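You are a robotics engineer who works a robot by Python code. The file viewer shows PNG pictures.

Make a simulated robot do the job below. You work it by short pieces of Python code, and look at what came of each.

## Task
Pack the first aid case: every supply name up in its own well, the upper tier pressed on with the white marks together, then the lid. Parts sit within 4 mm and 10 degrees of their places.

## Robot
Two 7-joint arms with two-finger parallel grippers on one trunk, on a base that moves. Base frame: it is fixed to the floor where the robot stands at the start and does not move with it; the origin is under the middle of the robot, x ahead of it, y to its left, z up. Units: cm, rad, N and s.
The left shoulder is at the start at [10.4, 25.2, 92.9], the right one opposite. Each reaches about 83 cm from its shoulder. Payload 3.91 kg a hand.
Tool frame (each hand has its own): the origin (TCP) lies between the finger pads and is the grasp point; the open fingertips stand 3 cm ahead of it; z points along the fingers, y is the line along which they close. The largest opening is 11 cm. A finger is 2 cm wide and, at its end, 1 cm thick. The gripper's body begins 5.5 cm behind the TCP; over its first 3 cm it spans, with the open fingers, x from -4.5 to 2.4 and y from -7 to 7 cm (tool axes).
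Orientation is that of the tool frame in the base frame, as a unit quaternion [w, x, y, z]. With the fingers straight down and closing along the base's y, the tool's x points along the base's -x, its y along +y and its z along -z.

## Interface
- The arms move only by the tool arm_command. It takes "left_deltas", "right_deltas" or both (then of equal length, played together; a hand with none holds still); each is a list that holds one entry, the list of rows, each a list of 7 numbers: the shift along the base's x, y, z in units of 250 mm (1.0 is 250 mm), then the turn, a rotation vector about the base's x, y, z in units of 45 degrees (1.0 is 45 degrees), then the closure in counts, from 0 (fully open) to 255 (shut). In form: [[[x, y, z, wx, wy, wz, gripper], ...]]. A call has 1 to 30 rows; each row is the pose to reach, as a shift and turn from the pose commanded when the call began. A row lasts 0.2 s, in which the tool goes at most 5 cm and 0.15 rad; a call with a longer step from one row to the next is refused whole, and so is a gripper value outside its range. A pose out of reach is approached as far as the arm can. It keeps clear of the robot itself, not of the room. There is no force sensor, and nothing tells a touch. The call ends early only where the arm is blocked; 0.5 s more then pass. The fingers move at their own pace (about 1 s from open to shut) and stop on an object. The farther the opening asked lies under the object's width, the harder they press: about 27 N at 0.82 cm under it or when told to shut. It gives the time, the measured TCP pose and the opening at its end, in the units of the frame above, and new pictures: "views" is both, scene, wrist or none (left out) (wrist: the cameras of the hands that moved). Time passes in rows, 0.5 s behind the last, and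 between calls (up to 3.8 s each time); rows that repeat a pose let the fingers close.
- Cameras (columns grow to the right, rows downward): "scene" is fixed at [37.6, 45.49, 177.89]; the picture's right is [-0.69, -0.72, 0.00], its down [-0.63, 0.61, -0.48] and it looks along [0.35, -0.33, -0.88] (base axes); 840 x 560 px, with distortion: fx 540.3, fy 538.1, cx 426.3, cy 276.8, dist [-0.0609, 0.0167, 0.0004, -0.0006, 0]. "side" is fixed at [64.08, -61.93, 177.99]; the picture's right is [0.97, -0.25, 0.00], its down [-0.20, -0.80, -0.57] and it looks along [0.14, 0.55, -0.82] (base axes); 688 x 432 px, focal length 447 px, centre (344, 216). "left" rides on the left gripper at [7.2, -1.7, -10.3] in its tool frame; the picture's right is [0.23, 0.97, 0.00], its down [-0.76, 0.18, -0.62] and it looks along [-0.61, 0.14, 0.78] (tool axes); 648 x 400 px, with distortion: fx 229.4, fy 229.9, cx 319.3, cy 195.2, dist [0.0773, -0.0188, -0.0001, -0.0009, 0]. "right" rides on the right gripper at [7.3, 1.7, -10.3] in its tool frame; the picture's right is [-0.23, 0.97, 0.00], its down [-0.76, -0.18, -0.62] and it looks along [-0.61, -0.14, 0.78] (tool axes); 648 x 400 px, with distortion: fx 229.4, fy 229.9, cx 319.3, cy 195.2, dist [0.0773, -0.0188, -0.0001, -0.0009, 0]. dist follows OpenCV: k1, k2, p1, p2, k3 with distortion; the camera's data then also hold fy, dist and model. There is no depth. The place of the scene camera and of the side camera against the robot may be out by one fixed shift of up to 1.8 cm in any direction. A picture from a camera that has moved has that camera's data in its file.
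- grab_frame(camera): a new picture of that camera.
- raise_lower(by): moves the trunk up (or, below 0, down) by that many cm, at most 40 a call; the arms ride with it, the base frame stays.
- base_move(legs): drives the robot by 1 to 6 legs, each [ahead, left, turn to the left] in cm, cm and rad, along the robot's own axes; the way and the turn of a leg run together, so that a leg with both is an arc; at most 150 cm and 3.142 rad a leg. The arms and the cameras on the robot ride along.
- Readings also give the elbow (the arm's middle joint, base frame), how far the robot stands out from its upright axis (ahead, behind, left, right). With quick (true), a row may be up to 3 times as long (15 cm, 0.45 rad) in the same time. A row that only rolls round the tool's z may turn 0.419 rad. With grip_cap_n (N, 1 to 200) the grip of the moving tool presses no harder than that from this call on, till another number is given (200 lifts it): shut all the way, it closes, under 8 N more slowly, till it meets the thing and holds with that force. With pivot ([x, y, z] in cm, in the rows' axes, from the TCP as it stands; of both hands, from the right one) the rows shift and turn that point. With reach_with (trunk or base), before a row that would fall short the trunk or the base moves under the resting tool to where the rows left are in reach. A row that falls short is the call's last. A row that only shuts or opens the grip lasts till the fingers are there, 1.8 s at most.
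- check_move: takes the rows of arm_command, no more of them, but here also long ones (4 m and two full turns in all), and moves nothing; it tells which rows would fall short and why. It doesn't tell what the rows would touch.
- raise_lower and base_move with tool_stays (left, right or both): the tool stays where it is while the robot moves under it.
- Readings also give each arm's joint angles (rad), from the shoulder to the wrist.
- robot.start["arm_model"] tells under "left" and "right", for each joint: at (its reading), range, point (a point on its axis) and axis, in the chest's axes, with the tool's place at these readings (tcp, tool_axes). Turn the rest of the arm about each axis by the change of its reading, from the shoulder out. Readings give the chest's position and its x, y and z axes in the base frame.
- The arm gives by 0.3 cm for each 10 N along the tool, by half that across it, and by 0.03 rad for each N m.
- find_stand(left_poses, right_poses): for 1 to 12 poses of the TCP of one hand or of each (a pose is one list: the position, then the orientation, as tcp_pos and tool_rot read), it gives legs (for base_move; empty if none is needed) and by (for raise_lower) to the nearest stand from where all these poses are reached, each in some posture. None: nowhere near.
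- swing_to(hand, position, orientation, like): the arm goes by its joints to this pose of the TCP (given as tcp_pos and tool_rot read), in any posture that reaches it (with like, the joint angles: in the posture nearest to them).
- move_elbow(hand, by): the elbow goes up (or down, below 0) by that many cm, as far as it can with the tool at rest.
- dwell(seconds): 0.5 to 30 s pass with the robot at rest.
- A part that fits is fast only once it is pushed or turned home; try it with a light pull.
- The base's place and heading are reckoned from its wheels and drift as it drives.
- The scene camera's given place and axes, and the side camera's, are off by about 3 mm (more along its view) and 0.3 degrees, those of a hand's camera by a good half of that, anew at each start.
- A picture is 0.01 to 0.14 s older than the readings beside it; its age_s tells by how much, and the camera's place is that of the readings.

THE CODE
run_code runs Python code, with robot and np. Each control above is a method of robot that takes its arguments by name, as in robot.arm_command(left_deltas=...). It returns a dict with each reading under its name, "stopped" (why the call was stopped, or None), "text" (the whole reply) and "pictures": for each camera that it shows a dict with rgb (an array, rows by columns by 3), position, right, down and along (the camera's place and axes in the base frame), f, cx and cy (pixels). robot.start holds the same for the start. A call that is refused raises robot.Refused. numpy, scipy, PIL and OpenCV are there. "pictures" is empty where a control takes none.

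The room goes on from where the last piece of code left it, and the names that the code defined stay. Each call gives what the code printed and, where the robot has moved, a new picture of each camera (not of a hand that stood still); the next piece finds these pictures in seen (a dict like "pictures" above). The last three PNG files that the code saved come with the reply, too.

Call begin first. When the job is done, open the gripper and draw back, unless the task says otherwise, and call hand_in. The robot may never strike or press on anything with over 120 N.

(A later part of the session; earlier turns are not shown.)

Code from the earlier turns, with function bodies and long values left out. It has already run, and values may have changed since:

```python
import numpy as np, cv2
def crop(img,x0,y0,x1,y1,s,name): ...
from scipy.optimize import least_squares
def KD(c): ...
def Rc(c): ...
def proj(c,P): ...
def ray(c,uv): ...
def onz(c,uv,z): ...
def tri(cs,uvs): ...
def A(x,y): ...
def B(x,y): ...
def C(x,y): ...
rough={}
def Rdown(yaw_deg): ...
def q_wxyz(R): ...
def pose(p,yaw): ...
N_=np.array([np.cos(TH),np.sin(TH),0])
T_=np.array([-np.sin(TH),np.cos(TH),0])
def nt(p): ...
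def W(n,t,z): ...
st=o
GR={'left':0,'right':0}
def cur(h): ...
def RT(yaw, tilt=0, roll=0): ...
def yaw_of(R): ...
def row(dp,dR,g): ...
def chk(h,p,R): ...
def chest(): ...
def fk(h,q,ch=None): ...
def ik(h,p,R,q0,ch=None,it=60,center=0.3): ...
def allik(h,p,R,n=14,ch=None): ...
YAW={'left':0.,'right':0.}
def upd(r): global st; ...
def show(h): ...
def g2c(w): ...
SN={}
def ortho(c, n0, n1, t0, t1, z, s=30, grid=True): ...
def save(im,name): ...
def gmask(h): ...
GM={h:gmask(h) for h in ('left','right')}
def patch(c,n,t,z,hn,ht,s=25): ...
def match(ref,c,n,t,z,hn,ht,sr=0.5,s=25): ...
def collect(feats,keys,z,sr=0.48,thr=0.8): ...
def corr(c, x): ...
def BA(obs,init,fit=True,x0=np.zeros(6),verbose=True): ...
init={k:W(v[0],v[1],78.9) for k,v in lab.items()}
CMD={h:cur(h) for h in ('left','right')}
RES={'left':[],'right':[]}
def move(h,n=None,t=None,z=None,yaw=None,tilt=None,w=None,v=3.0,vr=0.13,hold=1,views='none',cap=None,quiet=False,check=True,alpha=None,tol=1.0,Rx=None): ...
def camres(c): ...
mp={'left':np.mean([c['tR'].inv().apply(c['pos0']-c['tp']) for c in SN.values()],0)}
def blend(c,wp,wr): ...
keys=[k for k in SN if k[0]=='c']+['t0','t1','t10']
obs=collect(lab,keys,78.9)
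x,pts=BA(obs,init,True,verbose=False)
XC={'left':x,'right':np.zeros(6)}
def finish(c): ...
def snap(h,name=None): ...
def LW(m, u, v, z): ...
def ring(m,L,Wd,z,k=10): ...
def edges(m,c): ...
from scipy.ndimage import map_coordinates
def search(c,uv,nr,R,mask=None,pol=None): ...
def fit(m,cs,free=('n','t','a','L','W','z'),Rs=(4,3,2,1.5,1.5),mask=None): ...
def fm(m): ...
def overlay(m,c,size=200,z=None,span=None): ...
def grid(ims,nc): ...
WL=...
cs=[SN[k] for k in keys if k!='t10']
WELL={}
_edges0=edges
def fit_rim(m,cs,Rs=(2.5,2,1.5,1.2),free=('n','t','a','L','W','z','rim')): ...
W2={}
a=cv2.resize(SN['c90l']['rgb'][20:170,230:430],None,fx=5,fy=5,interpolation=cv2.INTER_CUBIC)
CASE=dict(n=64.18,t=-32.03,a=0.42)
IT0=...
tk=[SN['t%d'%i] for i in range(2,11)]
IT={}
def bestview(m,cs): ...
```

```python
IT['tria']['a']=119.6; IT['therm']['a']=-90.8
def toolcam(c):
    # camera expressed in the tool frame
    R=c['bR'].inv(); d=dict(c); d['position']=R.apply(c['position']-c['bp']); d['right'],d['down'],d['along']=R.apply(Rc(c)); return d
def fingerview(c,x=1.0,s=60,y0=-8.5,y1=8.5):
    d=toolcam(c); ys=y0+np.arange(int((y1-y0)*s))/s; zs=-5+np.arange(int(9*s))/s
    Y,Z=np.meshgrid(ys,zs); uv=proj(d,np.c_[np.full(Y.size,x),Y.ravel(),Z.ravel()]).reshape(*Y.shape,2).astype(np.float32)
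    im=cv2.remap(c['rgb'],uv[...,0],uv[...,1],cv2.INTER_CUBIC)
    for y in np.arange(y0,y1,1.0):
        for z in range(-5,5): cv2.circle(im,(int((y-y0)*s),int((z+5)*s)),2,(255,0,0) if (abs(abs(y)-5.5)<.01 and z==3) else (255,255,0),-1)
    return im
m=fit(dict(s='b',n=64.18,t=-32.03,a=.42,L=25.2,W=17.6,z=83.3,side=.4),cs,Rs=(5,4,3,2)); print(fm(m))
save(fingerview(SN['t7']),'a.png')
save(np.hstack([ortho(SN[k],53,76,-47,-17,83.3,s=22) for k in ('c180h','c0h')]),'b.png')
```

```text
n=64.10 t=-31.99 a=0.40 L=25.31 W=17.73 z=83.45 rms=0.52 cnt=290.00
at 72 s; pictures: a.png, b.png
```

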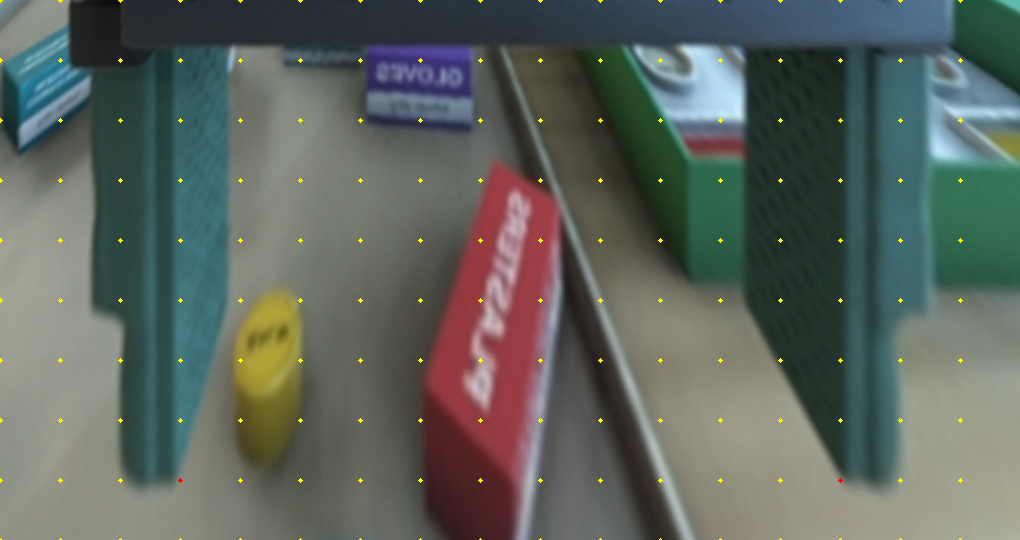

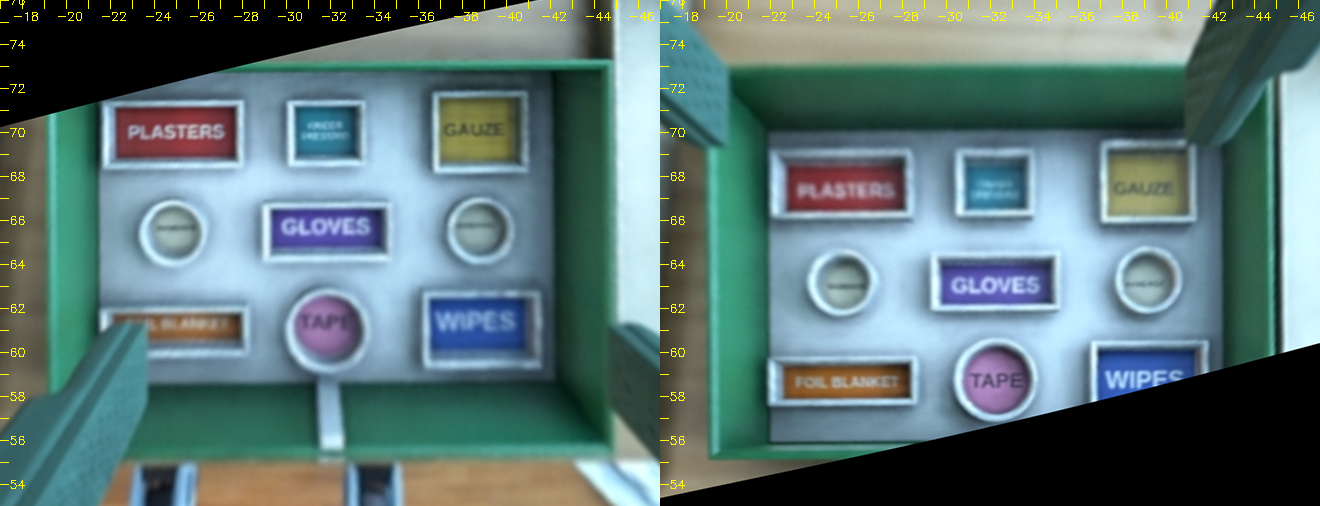

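```python
def sideview(m,c,sv,z0=77.5,z1=83,s=50,half=None):
    half=half or m['L']/2+.7
    us=-half+np.arange(int(2*half*s))/s; zs=z1-np.arange(int((z1-z0)*s))/s
    U,Z=np.meshgrid(us,zs); uv=proj(c,LW(m,U.ravel(),sv*m['W']/2,Z.ravel())).reshape(*U.shape,2).astype(np.float32)
    im=cv2.remap(c['rgb'],uv[...,0],uv[...,1],cv2.INTER_CUBIC)
    for z in np.arange(z0,z1,.5):
        y=int((z1-z)*s); cv2.line(im,(0,y),(30,y),(255,255,0),1); cv2.putText(im,'%.1f'%z,(0,y-2),0,.35,(255,255,0),1)
    return im
save(np.hstack([sideview(IT['wipes'],SN['t8'],1),sideview(IT['gloves'],SN['t7'],-1),sideview(IT['gauze'],SN['t4'],1),sideview(IT['plast'],SN['t4'],-1)]),'a.png')
```

```text
at 72 s; pictures: a.png
```

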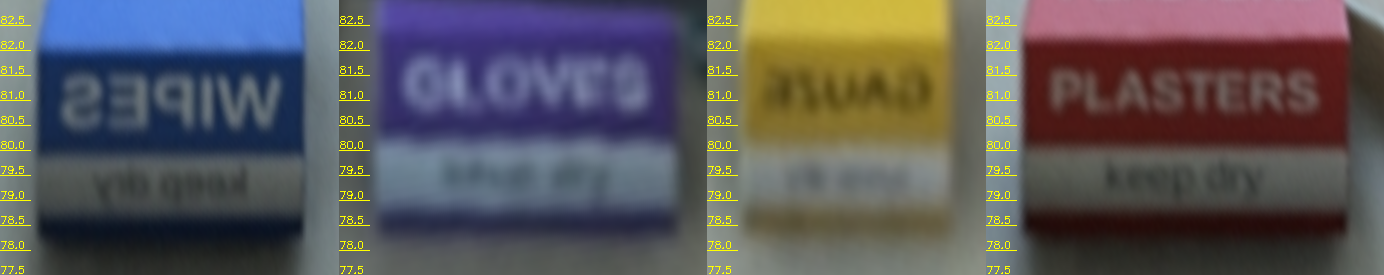

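```python
def fmask(c,pad=2):
    h=c['h']; d=toolcam(c); m=np.ones((400,648),np.uint8); w=c['w']/2
    body=[(0,400),(0,330),(55,250),(88,196),(135,196),(490,252),(545,315),(648,400)] if h=='left' else [(0,400),(80,320),(130,248),(525,188),(570,205),(590,265),(648,320),(648,400)]
    cv2.fillPoly(m,[np.array(body,np.int32)],0)
    for sg in (1,-1):
        for (z0,z1,th) in ((0.2,3.1,1.0),(-4.5,0.3,1.5)):
            pts=[(x,sg*y,z) for x in (-1.03,1.03) for y in (w,w+th) for z in (z0,z1)]
            hull=cv2.convexHull(proj(d,pts).astype(np.float32)).astype(np.int32); cv2.fillPoly(m,[hull],0)
    if pad: m=cv2.erode(m,np.ones((2*pad+1,2*pad+1),np.uint8))
    return m
_search=search
def search(c,uv,nr,R,mask=None,pol=None):
    if mask is None:
        if 'mask' not in c: c['mask']=fmask(c)
        mask=c['mask']
    return _search(c,uv,nr,R,mask,pol)
def wrap(a): return (a+180)%360-180
def drawm(m,c,im,s,x0,y0,col=(0,255,0)):
    a=ring(m,m['L'],m['W'],m['z'],k=7)[0]
    for p in proj(c,a): cv2.circle(im,(int(((p[0]+.5-x0)*s-.5)*16),int(((p[1]+.5-y0)*s-.5)*16)),18,col,-1,cv2.LINE_AA,4)
def zoom(c,ms=(),box=(220,50,420,230),s=3):
    x0,y0,x1,y1=box; im=cv2.resize(c['rgb'][y0:y1,x0:x1],None,fx=s,fy=s,interpolation=cv2.INTER_CUBIC)
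    for m in ms: drawm(m,c,im,s,x0,y0,(255,0,0) if m.get('rim') else (0,255,0))
    return im
def intool(m,c):
    p=c['bR'].inv().apply(W(m['n'],m['t'],m['z'])-c['bp']); return p, wrap(m['a']-yaw_of(c['bR']))
ZC=91.0
ALPHA=0.15
def look_item(h,k,yaw,w,free=('n','t','a'),dz=5.0,off=(0,0)):
    m=IT[k]
    move(h,m['n']+off[0],m['t']+off[1],max(ZC,nt(CMD[h][0])[0][2]),yaw=yaw,w=w,quiet=True)
    move(h,z=m['z']+dz,hold=2,quiet=True)
    c=snap(h); m2=fit(m,[c],free=free,Rs=(4,3,2,1.5)); print(k,'old',fm(m)); print(k,'new',fm(m2))
    return c,m2
c,m=look_item('left','gloves',4.0,8.5)
print(intool(m,c)); save(zoom(c,[m]),'a.png')
```

```text
gloves old n=66.25 t=-7.94 a=184.02 L=5.97 W=2.25 z=82.56 rms=0.36 cnt=220.00
gloves new n=66.26 t=-8.02 a=184.30 L=5.97 W=2.25 z=82.56 rms=0.35 cnt=50.00
(array([0.24, 0.  , 5.08]), np.float64(-179.46861646575843))
at 80 s; pictures: scene, left, side, a.png
```

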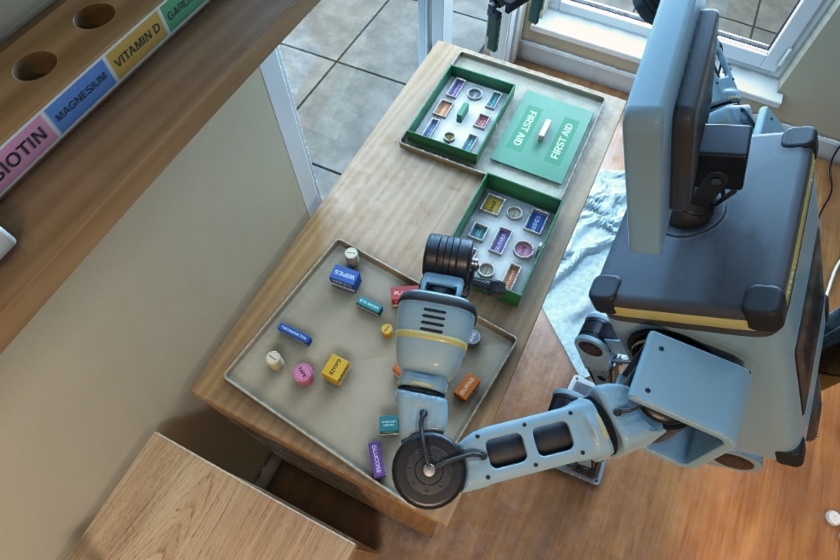

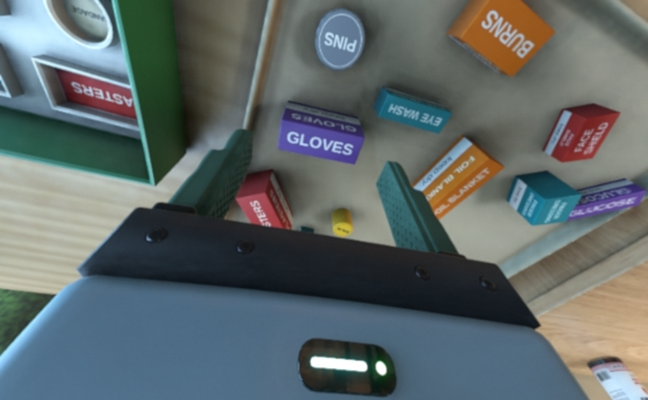

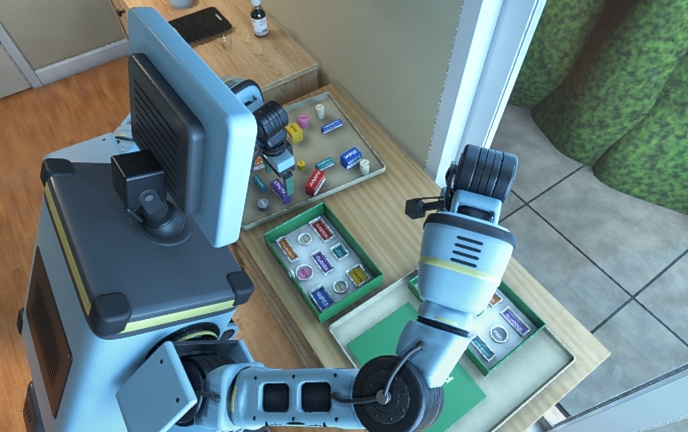

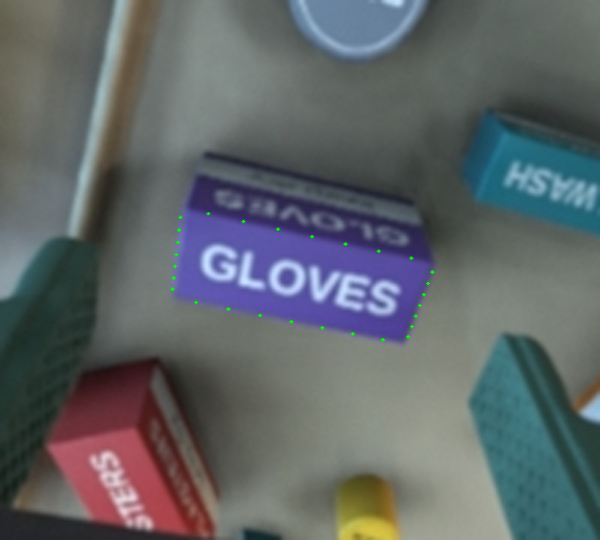

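```python
print(RES['left'][-2:],camres(c))
def rel(h,dn=0,dt=0,dz=0,dyaw=0,**kw):
    c=nt(CMD[h][0])[0]; kw.setdefault('alpha',0); return move(h,c[0]+dn,c[1]+dt,c[2]+dz,yaw=YAW[h]+dyaw,**kw)
d=np.array([m['n'],m['t'],0])-nt(c['bp'])[0]
move('left',w=7.6,hold=1,quiet=True,alpha=0)
rel('left',d[0],d[1],m['z']+1.2-nt(c['bp'])[0][2],dyaw=0.3,v=1.5,hold=2)
c=snap('left'); m3=fit(m,[c],free=('n','t','a'),Rs=(4,3,2,1.5)); print(fm(m3),intool(m3,c),nt(c['bp']))
save(zoom(c,[m3]),'a.png')
```

```text
[(array([66.25, -7.94, 93.  ]), 4.0, array([0.  , 0.01, 0.12]), array([-0.11,  0.02, -0.27])), (array([66.25, -7.94, 87.56]), 4.0, array([0.31, 0.02, 0.03]), array([ 0.  ,  0.  , -0.27]))] (array([ 0.19, -0.07,  0.08]), array([-0.01, -0.05, -0.19]))
left cmd [66.07 -7.95 83.69] yaw 4.3 res [-0.02  0.12  0.08] [-0.13 -0.1  -0.1 ] w 7.62 q [2.03, 0.845, -1.415, 2.149, -1.618, 1.663, -1.756]
n=66.18 t=-7.89 a=183.91 L=5.97 W=2.25 z=82.56 rms=0.47 cnt=44.00 (array([-0.08, -0.02,  1.19]), np.float64(179.61497713551546)) [[66.1  -7.88 83.75]]
at 82 s; pictures: scene, left, side, a.png
```

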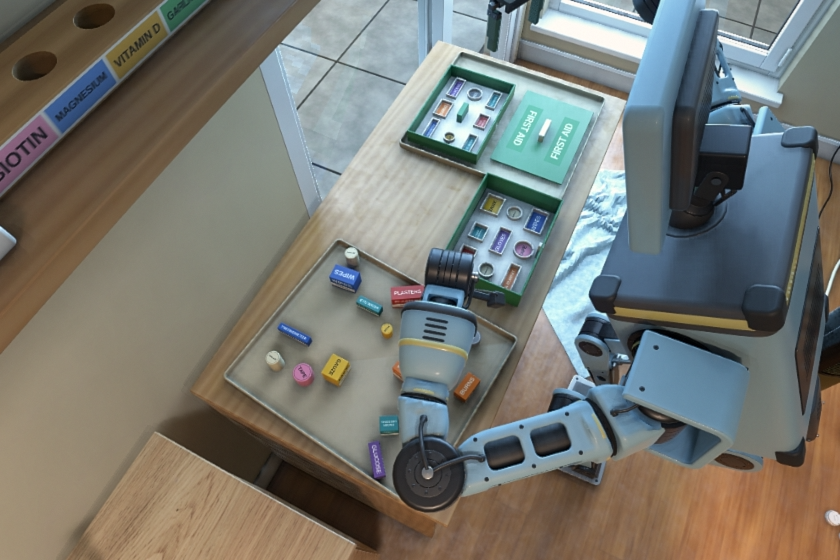

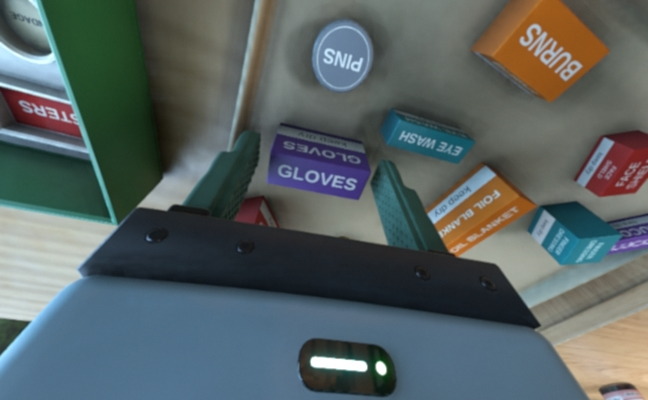

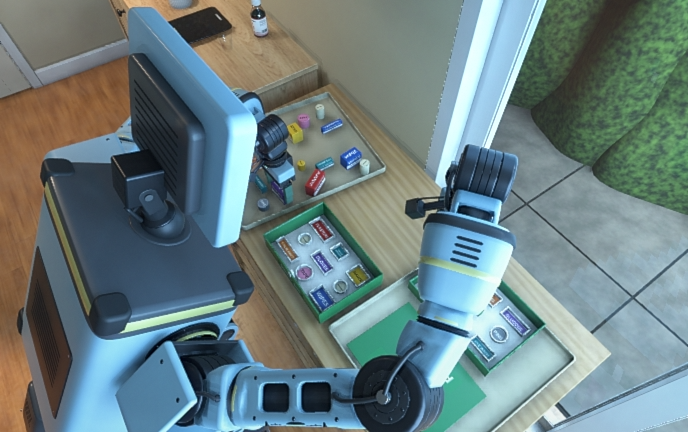

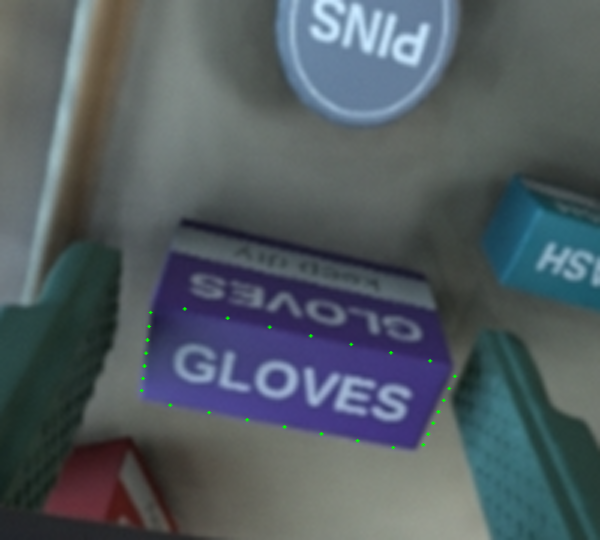

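```python
def grip(h,w,cap=None,n=1):
    GR[h]=g2c(w); kw={h+'_deltas':[[[0,0,0,0,0,0,GR[h]]]*n]}
    if cap is not None: kw['grip_cap_n']=cap
    r=upd(robot.arm_command(**kw)); return st[h+'_gripper_width']
def fromtool(m,p,da,c):
    q=nt(c['bp']+c['bR'].apply(p))[0]; m=dict(m); m.update(n=q[0],t=q[1],z=q[2],a=yaw_of(c['bR'])+da); return m
print(grip('left',0,cap=10,n=2))
c1=snap('left'); m4=fit(m3,[c1],free=('n','t','a'),Rs=(3,2,1.5)); hp,ha=intool(m4,c1); print(hp,ha)
move('left',z=92,v=2,hold=1)
c2=snap('left'); m5=fit(fromtool(m4,hp,ha,c2),[c2],free=('n','t','a'),Rs=(3,2,1.5)); print(intool(m5,c2),fm(m5))
save(np.hstack([zoom(c1,[m4]),zoom(c2,[m5])]),'a.png')
```

```text
5.93
[-0.02 -0.04  1.2 ] 179.9632087497455
left cmd [66.07 -7.95 92.  ] yaw 4.3 res [0.09 0.02 0.14] [-0.2   0.26 -0.1 ] w 5.93 q [2.19, 0.822, -1.319, 2.108, -1.412, 1.789, -1.742]
(array([-0.02, -0.03,  1.2 ]), np.float64(-179.88854595245778)) n=66.16 t=-8.02 a=184.38 L=5.97 W=2.25 z=90.95 rms=0.20 cnt=18.00
at 86 s; pictures: scene, left, side, a.png
```

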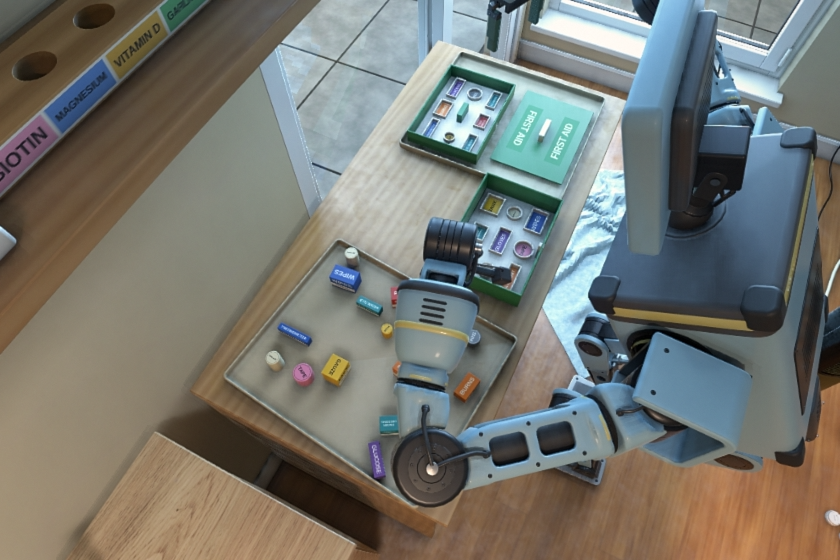

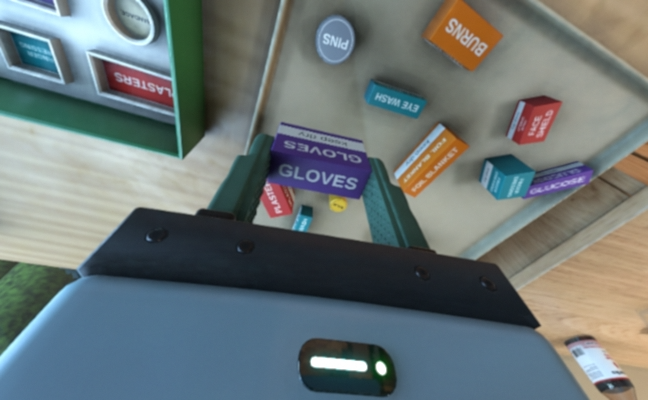

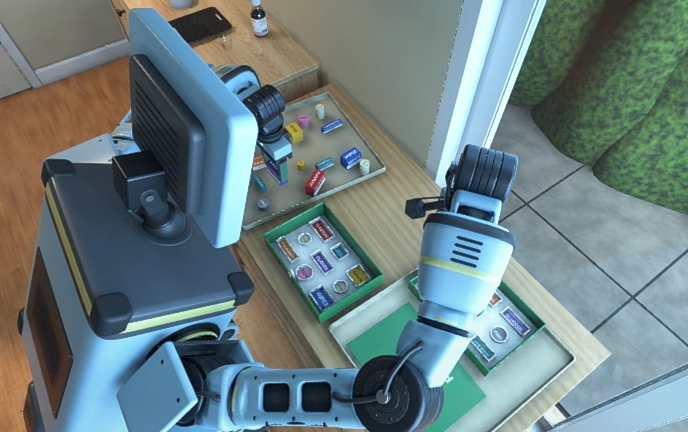

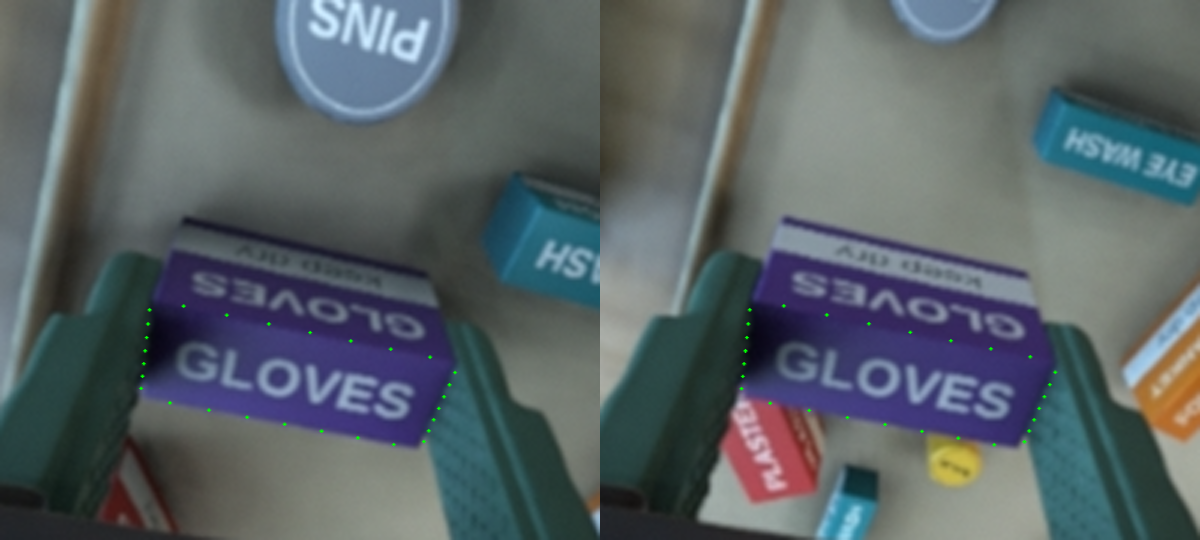

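```python
def hullmask(mask,c,m,zb,grow=0.1):
    a=np.r_[corners(m,m['z'],grow),corners(m,zb,grow)]
    q=(a-c['position'])@Rc(c).T
    if (q[:,2]<1).any() or (np.hypot(q[:,0],q[:,1])>1.7*q[:,2]).any(): return mask
    cv2.fillPoly(mask,[cv2.convexHull(proj(c,a).astype(np.float32)).astype(np.int32)],0); return mask
def corners(m,z,g=0):
    if m['s']=='c': return ring(m,m['L']+2*g,m['L']+2*g,z,k=4)[0]
    return LW(m,np.array([1,1,-1,-1])*(m['L']/2+g),np.array([1,-1,-1,1])*(m['W']/2+g),z)
PLACED={}
def locate(c,wells,occ=(),maxd=9.5,ctr=None,Rs=(3,2,1.5)):
    mask=fmask(c)
    for m,zb in occ: hullmask(mask,c,m,zb,0.15)
    v=np.zeros(2); ctr=nt(c['bp'])[0] if ctr is None else ctr
    wells=[m for m in wells if np.hypot(m['n']-ctr[0],m['t']-ctr[1])<maxd]
    for R in Rs:
        Pts=[];Tg=[];Nr=[];Wt=[]
        for m in wells:
            sh=W(v[0],v[1],0); a,b=_edges0(m,c); a=a+sh; b=b+sh; cc=W(m['n'],m['t'],m['z'])+sh
            if ((cc-c['position'])@Rc(c)[2])<0.6*np.linalg.norm(cc-c['position']): continue
            uv=proj(c,a); d=proj(c,b)-uv; d/=np.linalg.norm(d,axis=1,keepdims=True); nr=np.c_[-d[:,1],d[:,0]]
            k=len(a)//2; out=np.sign(((uv-proj(c,cc))*nr).sum(1)); pol=np.r_[-out[:k],out[k:]]
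            n3=np.cross(b-a,[0,0,1.]); n3/=np.linalg.norm(n3,axis=1,keepdims=True); n3*=np.sign(((a-cc)*n3).sum(1))[:,None]
            f=((c['position']-a)*n3).sum(1); use=np.r_[f[:k]<-0.5,f[k:]>0.5]
            off,w=search(c,uv,nr,R,mask,pol)
            Pts.append(a-sh);Tg.append(uv+off[:,None]*nr);Nr.append(nr);Wt.append(w*use)
        Pts,Tg,Nr,Wt=map(np.concatenate,(Pts,Tg,Nr,Wt))
        s=least_squares(lambda x:np.r_[((proj(c,Pts+W(x[0],x[1],0))-Tg)*Nr).sum(1)*Wt,x*1.0],v,loss='cauchy',f_scale=0.5); v=s.x
    return v,int((Wt>0).sum()),float(np.sqrt((s.fun**2).sum()/max(1,(Wt>0).sum())))
HELD=dict(k='gloves',m=m5,p=np.array([-0.02,-0.02,1.2]),a=180.,drop=83.75-78.3)
def over_well(h,wl,yaw,gap=0.5,zc=92,wells=None,verbose=True):
    H=HELD; off=nt(RT(yaw).apply(H['p']))[0]
    move(h,wl['n']-off[0],wl['t']-off[1],zc,yaw=yaw,quiet=True)
    move(h,z=wl['z']+gap+H['drop'],v=2,hold=2,quiet=True)
    return measure(h,wl,wells)
def measure(h,wl,wells=None):
    H=HELD; c=snap(h); mi=fit(fromtool(H['m'],H['p'],H['a'],c),[c],free=('n','t','a'),Rs=(2.5,1.5))
    hp,ha=intool(mi,c); zb=c['bp'][2]-H['drop']
    wells=[w for k,w in WELL.items() if w.get('grp')==wl.get('grp')] if wells is None else wells
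    occ=[(mi,zb)]+[(p,p['zb']) for p in PLACED.values()]
    v,cnt,rms=locate(c,wells,occ)
    mi0=fromtool(H['m'],H['p'],H['a'],c)
    e_read=np.array([wl['n']-mi0['n'],wl['t']-mi0['t']]); e_vis=e_read+v
    e_cmd=e_read+(nt(c['bp']-c['cp'])[0][:2])
    print('inhand',hp,round(float(wrap(ha-H['a'])),2),'| err cmd',e_cmd,'read',e_read,'vis',e_vis,'cnt',cnt,'rms %.2f'%rms,'dyaw %.2f'%((wl['a']-mi0['a']+90)%180-90),'bottom %.2f'%zb)
    w2=dict(wl); w2['n']+=v[0]; w2['t']+=v[1]
    return c,e_vis,zoom(c,[mi,w2])
c,e,im=over_well('left',WELL['gloves'],180.6); save(im,'a.png')
```

```text
inhand [-0.02 -0.02  1.2 ] 0.21 | err cmd [0.01 0.01] read [-0.02  0.  ] vis [0.04 0.01] cnt 145 rms 0.41 dyaw 0.03 bottom 80.09
at 95 s; pictures: scene, left, side, a.png
```

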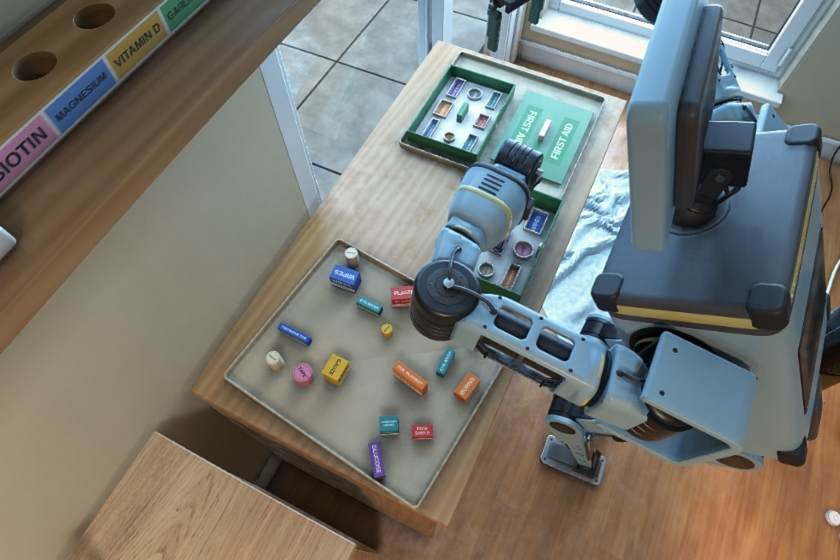

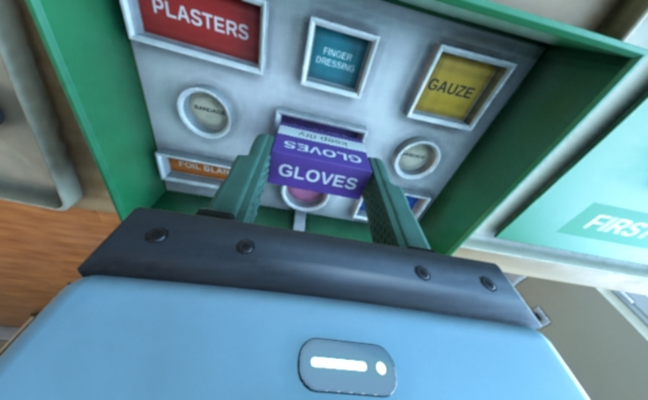

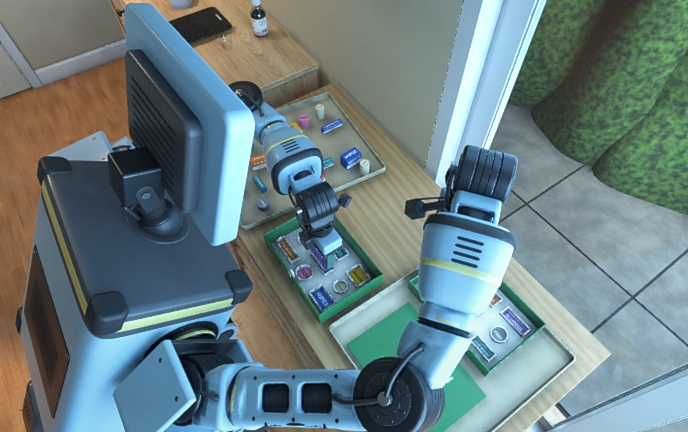

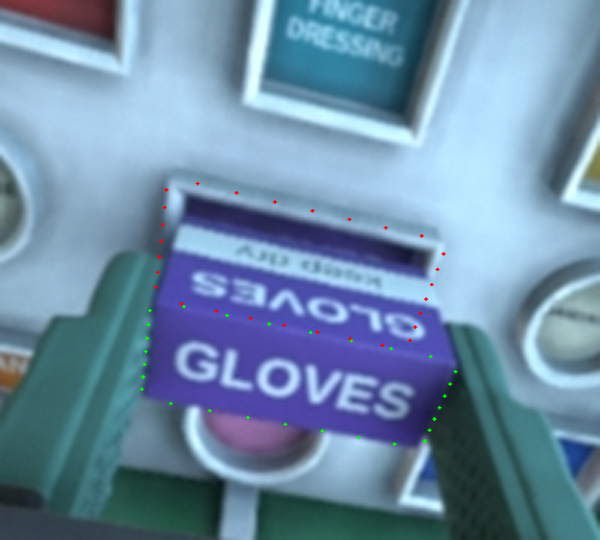

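```python
rel('left',e[0]*.6,e[1]*.6,-0.9,v=0.3,hold=1,quiet=True); c,e,im1=measure('left',WELL['gloves'])
rel('left',0,0,78.65-(c['bp'][2]-HELD['drop']),v=0.3,hold=1,quiet=True); c,e,im2=measure('left',WELL['gloves'])
save(np.hstack([im1,im2]),'a.png')
```

```text
inhand [-0.03 -0.03  1.2 ] 0.73 | err cmd [-0.02 -0.  ] read [-0.04 -0.  ] vis [0.   0.03] cnt 141 rms 0.55 dyaw 0.01 bottom 79.03
inhand [-0.01 -0.03  1.2 ] 0.38 | err cmd [-0.02 -0.  ] read [0.03 0.03] vis [0.01 0.04] cnt 137 rms 0.39 dyaw -0.01 bottom 78.81
at 97 s; pictures: scene, left, side, a.png
```

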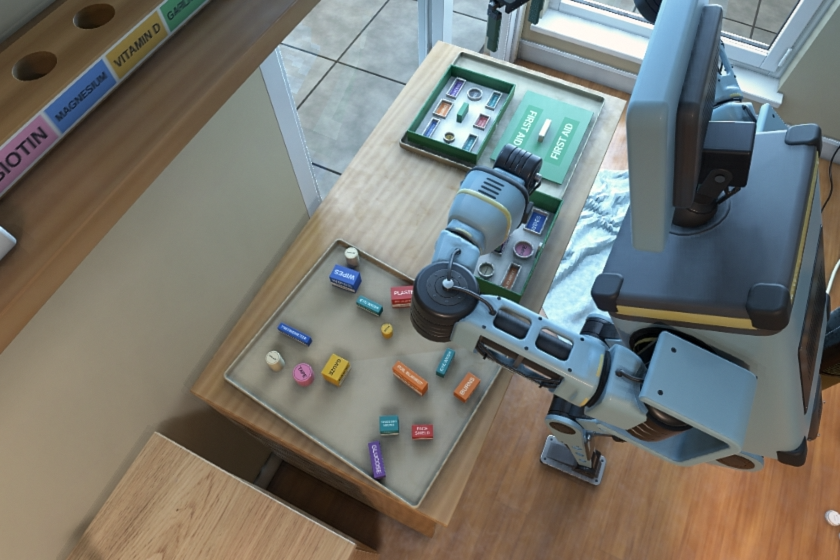

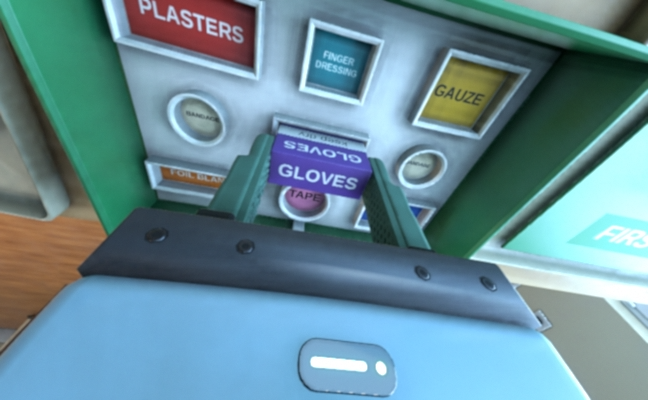

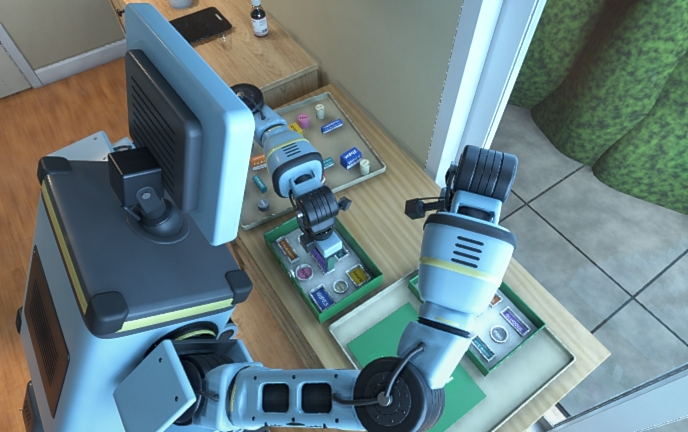

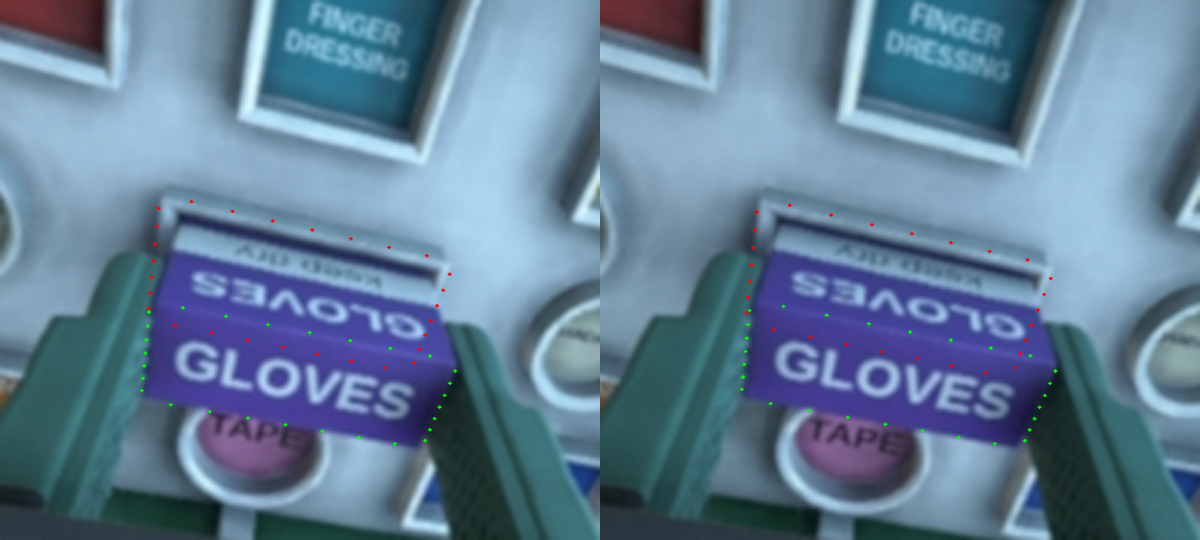

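```python
def release(h,wl,dw=0.9,zup=91):
    H=HELD; w=st[h+'_gripper_width']
    grip(h,w+dw,n=2); c0=snap(h)
    move(h,z=nt(CMD[h][0])[0][2]+3,v=1.0,hold=0,quiet=True,alpha=0)
    move(h,z=zup,hold=1,quiet=True); c=snap(h)
    m=dict(H['m']); m.update(n=wl['n'],t=wl['t'],a=wl['a'],z=wl['z']-0.95+H['drop']-H['p'][2])
    zexp=m['z']; m=fit(m,[c0,c],free=('n','t','a'),Rs=(3,2,1.5)); m['zb']=wl['z']-0.95; PLACED[H['k']]=m
    print('placed',H['k'],'off %.2f %.2f %.1f'%(m['n']-wl['n'],m['t']-wl['t'],m['a']-wl['a']),'rms %.2f'%m['rms'],'z',round(zexp,2))
    return np.hstack([zoom(c0,[m]),zoom(c,[m],box=(220,10,420,190))])
rel('left',0,0,-0.15,v=0.3,quiet=True)
save(release('left',WELL['gloves']),'a.png')
```

```text
placed gloves off 0.02 -0.01 -0.3 rms 0.41 z 82.8
at 101 s; pictures: scene, left, side, a.png
```

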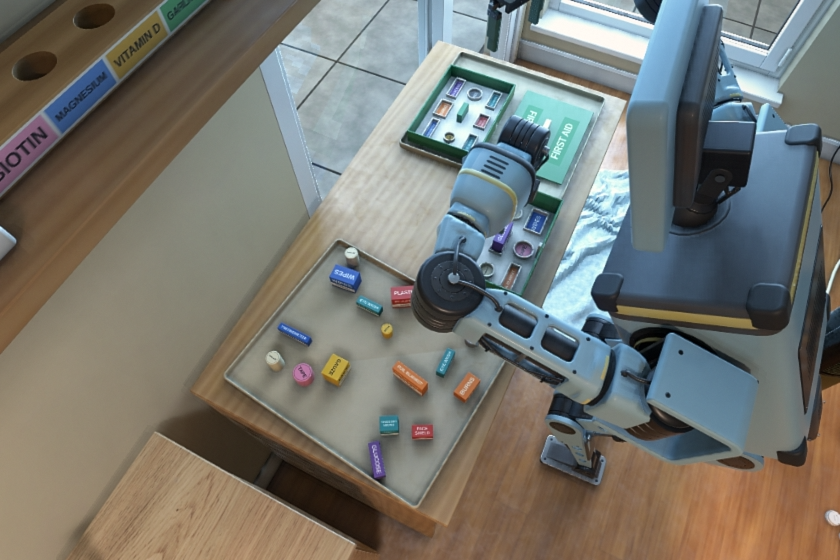

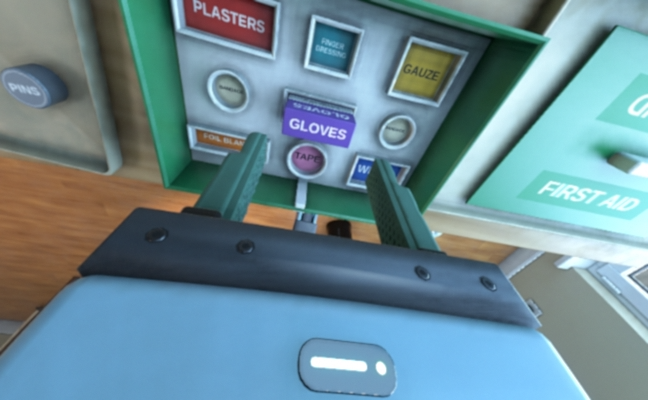

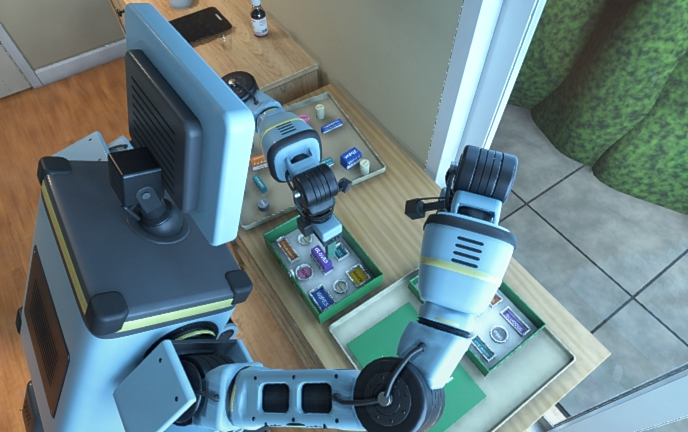

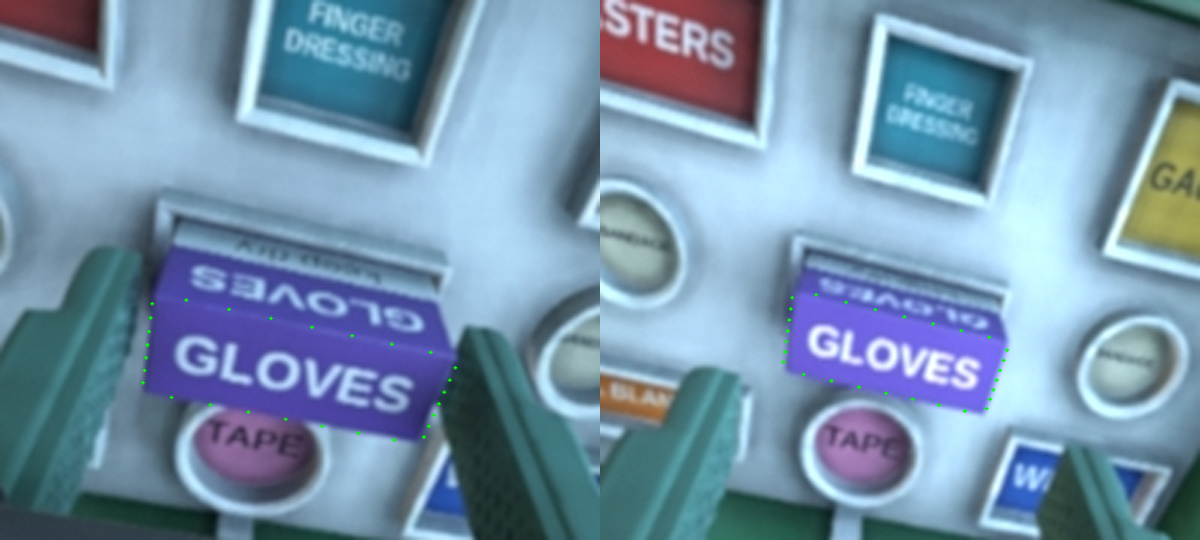

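```python
def polydist(A,B):
    A=np.asarray(A,np.float32);B=np.asarray(B,np.float32)
    def dens(Pn): return np.concatenate([np.linspace(Pn[i],Pn[(i+1)%len(Pn)],8) for i in range(len(Pn))])
    return min(min(-cv2.pointPolygonTest(B.reshape(-1,1,2),(float(p[0]),float(p[1])),True) for p in dens(A)),min(-cv2.pointPolygonTest(A.reshape(-1,1,2),(float(p[0]),float(p[1])),True) for p in dens(B)))
WALLS=[]
def addwalls(name,m,th):
    for su,sv,L,Wd in ((0,1,m['L'],th),(0,-1,m['L'],th),(1,0,th,m['W']),(-1,0,th,m['W'])):
        p=nt(LW(m,su*(m['L']-th)/2,sv*(m['W']-th)/2,0))[0]; WALLS.append((name,dict(s='b',n=p[0],t=p[1],a=m['a'],L=L,W=Wd,z=m['z'])))
addwalls('casewall',dict(n=64.18,t=-32.03,a=.42,L=25.3,W=17.72,z=83.45),0.42)
tc=np.array([nt(rough['tray1 '+k])[0] for k in ('near right','far right','far left','near left')])+[-.3,.65,-.85]
addwalls('trayrim',dict(n=tc[:,0].mean(),t=tc[:,1].mean(),a=-5.7,L=36.3,W=43.3,z=79.9),0.6)
def clearance(n,t,yaw,w,ztip,skip=()):
    obs=[(k,m) for k,m in IT.items() if k not in PLACED and k not in skip]+[(k,m) for k,m in PLACED.items() if k not in skip]+WALLS
    out=[]; R=RT(yaw)
    for sg in (1,-1):
        for zb,th in ((ztip,0.98),(ztip+2.6,1.47)):
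            F=nt(W(n,t,0)+R.apply([(1,sg*w/2,0),(1,sg*(w/2+th),0),(-1,sg*(w/2+th),0),(-1,sg*w/2,0)]))[:,:2]
            for k,m in obs:
                if m['z']>zb-0.2 and np.hypot(m['n']-n,m['t']-t)<10+max(m['L'],m['W'])/2: out.append((round(polydist(F,nt(corners(m,0))[:,:2]),2),k))
    return sorted(out)[:2]
def gw(m,yaw):
    if m['s']=='c': return m['L']
    return m['L'] if abs(np.cos(np.radians(yaw-m['a'])))>0.7 else m['W']
def pick(h,k,yaw,depth=1.7,extra=1.6,cap=10,floor=78.3,zc=92,free=('n','t','a')):
    global HELD
    m=IT[k]; w=gw(m,yaw)+extra
    cl=clearance(m['n'],m['t'],yaw,w,m['z']-depth,[k]); print('clearance',cl)
    assert not cl or cl[0][0]>0.25
    move(h,m['n'],m['t'],max(zc-1,nt(CMD[h][0])[0][2]),yaw=yaw,w=w,quiet=True)
    move(h,z=m['z']+4.2,hold=2,quiet=True)
    c=snap(h); m2=fit(m,[c],free=free,Rs=(4,3,2,1.5)); d=np.array([m2['n']-m['n'],m2['t']-m['t']]); print('look',d,round(m2['a']-m['a'],1),'rms %.2f'%m2['rms'],m2['cnt'])
    ims=[zoom(c,[m2],box=(250,70,390,220))]
    if np.abs(d).max()>0.4 or abs(m2['a']-m['a'])>4: save(ims[0],'a.png'); raise RuntimeError('item not as expected')
    b=(nt(c['bp'])[0]*2+nt(c['cp'])[0])/3; tg=np.array([m2['n'],m2['t']])+(b-nt(c['bp'])[0])[:2]
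    rel(h,tg[0]-b[0],tg[1]-b[1],m['z']+3.05-depth-b[2],dyaw=0 if m['s']=='c' else m2['a']-m['a'],v=1.2,hold=2,quiet=True)
    c=snap(h); m3=fit(m2,[c],free=('n','t','a'),Rs=(3,2,1.5)); hp,ha=intool(m3,c); print('at grip',hp,round(float(ha),1))
    if max(abs(hp[0]),abs(hp[1]))>0.15:
        assert max(abs(hp[0]),abs(hp[1]))<0.45
        e=nt(c['bR'].apply([hp[0],hp[1],0]))[0]; rel(h,e[0]*.8,e[1]*.8,0,quiet=True); c=snap(h)
    zt=(2*c['bp'][2]+c['cp'][2]+np.mean([r[2][2] for r in RES[h][-6:]]))/3
    wd=grip(h,0,cap=cap,n=2)
    move(h,z=nt(CMD[h][0])[0][2]+1.5,v=0.8,hold=0,quiet=True,alpha=0)
    move(h,z=zc,v=2,hold=1,quiet=True)
    c=snap(h); hp=np.array([0,0,zt-m['z']]); ha0=ha if m['s']=='c' else 90*round(ha/90)
    if m['s']=='c': ha0=wrap(m['a']-yaw)
    m5=fit(fromtool(m3,hp,ha0,c),[c],free=('n','t','a'),Rs=(4,3,2,1.5)); hp,ha=intool(m5,c)
    print('held',k,'width',wd,st[h+'_gripper_width'],'expected %.2f'%gw(m,yaw),hp,round(float(ha),1),'rms %.2f'%m5['rms'],m5['cnt'])
    hp[1]=0
    HELD=dict(k=k,m=m5,p=hp,a=float(ha0),drop=zt-floor)
    ims.append(zoom(c,[m5],box=(250,70,390,220)))
    if abs(st[h+'_gripper_width']-gw(m,yaw))>0.4 or abs(hp[0])>0.4: save(np.hstack(ims),'a.png'); raise RuntimeError('bad grip')
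    return np.hstack(ims)
def place(h,wk,yaw,dw=0.8,zc=92,wd=0.95):
    wl=WELL[wk]; H=HELD; w=st[h+'_gripper_width']
    yaw=yaw+wrap(wl['a']-H['a']-yaw) if H['m']['s']=='b' and abs(wrap(wl['a']-H['a']-yaw))<10 else yaw
    assert H['m']['s']=='c' or abs((wl['a']-H['a']-yaw+90)%180-90)<1
    cl=clearance(wl['n'],wl['t'],yaw,w+dw,wl['z']-wd+H['drop']-3.1,[H['k']]); print('clearance',cl,'yaw %.1f'%yaw,'text %.0f'%wrap(yaw+H['a']))
    assert not cl or cl[0][0]>0.2
    off=nt(RT(yaw).apply(H['p']))[0]
    move(h,wl['n']-off[0],wl['t']-off[1],zc,yaw=yaw,quiet=True)
    move(h,z=wl['z']+0.45+H['drop'],v=1.6,hold=2,quiet=True)
    for i in range(4):
        c,e,im=measure(h,wl)
        if np.abs(e).max()<0.08: break
        if np.abs(e).max()>0.5: save(im,'a.png'); raise RuntimeError('well not as expected')
        rel(h,e[0]*.8,e[1]*.8,0,hold=2,quiet=True)
    zb=(2*c['bp'][2]+c['cp'][2]+np.mean([r[2][2] for r in RES[h][-6:]]))/3-H['drop']
    rel(h,e[0]*.6,e[1]*.6,wl['z']-wd+0.03-zb,v=0.25,hold=1,quiet=True)
    c,e,im=measure(h,wl)
    mi=fit(fromtool(H['m'],H['p'],H['a'],c),[c],free=('n','t','a'),Rs=(4,3,2,1.5)); hp,ha=intool(mi,c)
    if abs(hp[0]-H['p'][0])>0.15: print(hp); save(im,'a.png'); raise RuntimeError('item shifted in the hand')
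    return release(h,wl,dw,zc-1)[30:510,60:1140]
IT['tape']['a']=-118.
save(pick('left','tape',62,depth=1.35),'a.png')
```

```text
clearance [(1.43, 'band2'), (1.76, 'gauze')]
look [0.1  0.14] 0.0 rms 0.52 48
at grip [0.04 0.08 1.65] 179.9
held tape width 3.51 3.51 expected 3.55 [0.03 0.04 1.69] -180.0 rms 0.51 25
at 112 s; pictures: scene, left, side, a.png
```

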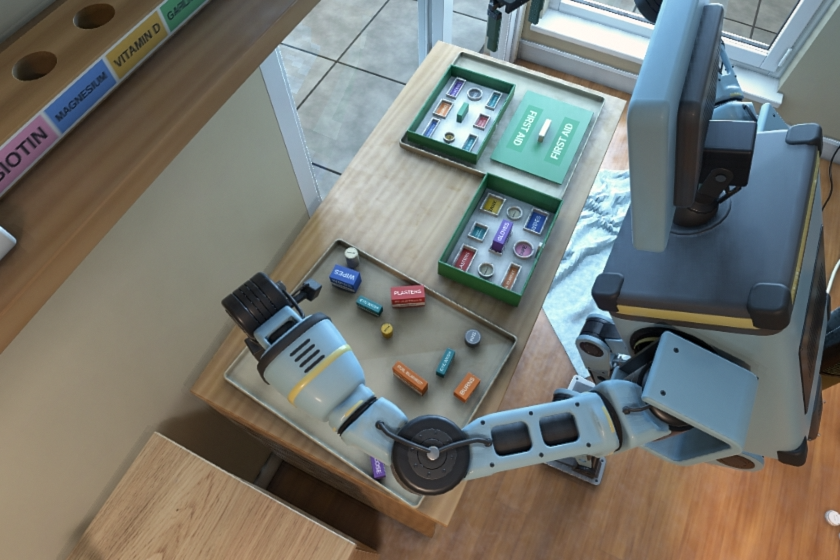

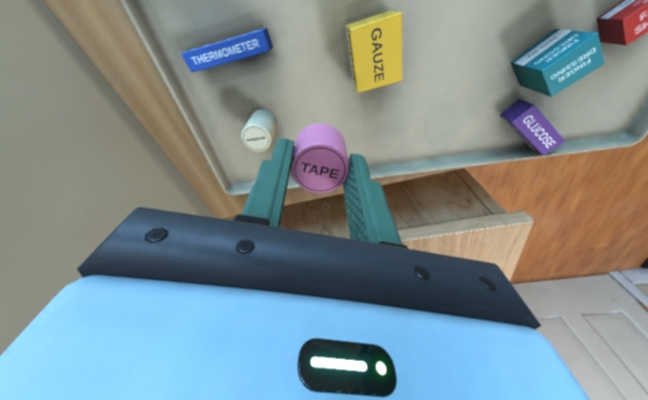

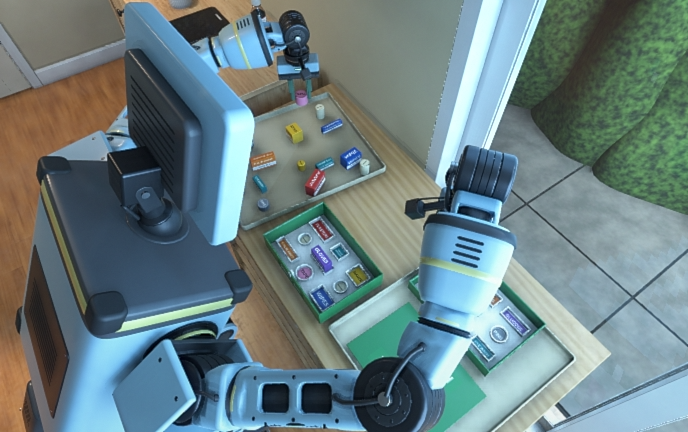

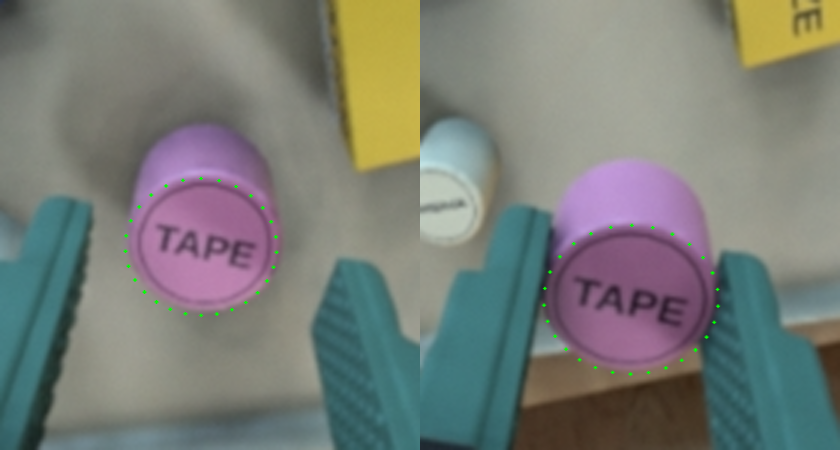

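```python
cT=seen['left']
im=place('left','tape',180.4)
b=cv2.resize(cT['rgb'][105:160,230:285],(480,480),interpolation=cv2.INTER_CUBIC)
save(np.hstack([im,b]),'a.png')
```

```text
clearance [(2.26, 'casewall'), (2.26, 'casewall')] yaw 180.4 text 0
inhand [0.13 0.01 1.69] 0.0 | err cmd [ 0.01 -0.  ] read [-0.03 -0.1 ] vis [-0.02 -0.09] cnt 118 rms 0.50 dyaw 0.29 bottom 79.94
inhand [0.13 0.01 1.69] 0.0 | err cmd [0.03 0.07] read [-0.07 -0.02] vis [0.03 0.01] cnt 94 rms 0.47 dyaw 0.12 bottom 80.02
inhand [0.09 0.03 1.69] 0.0 | err cmd [0.01 0.06] read [0.08 0.01] vis [0.18 0.02] cnt 80 rms 0.58 dyaw 0.05 bottom 78.48
placed tape off 0.03 -0.05 0.0 rms 0.53 z 81.43
at 124 s; pictures: scene, left, side, a.png
```

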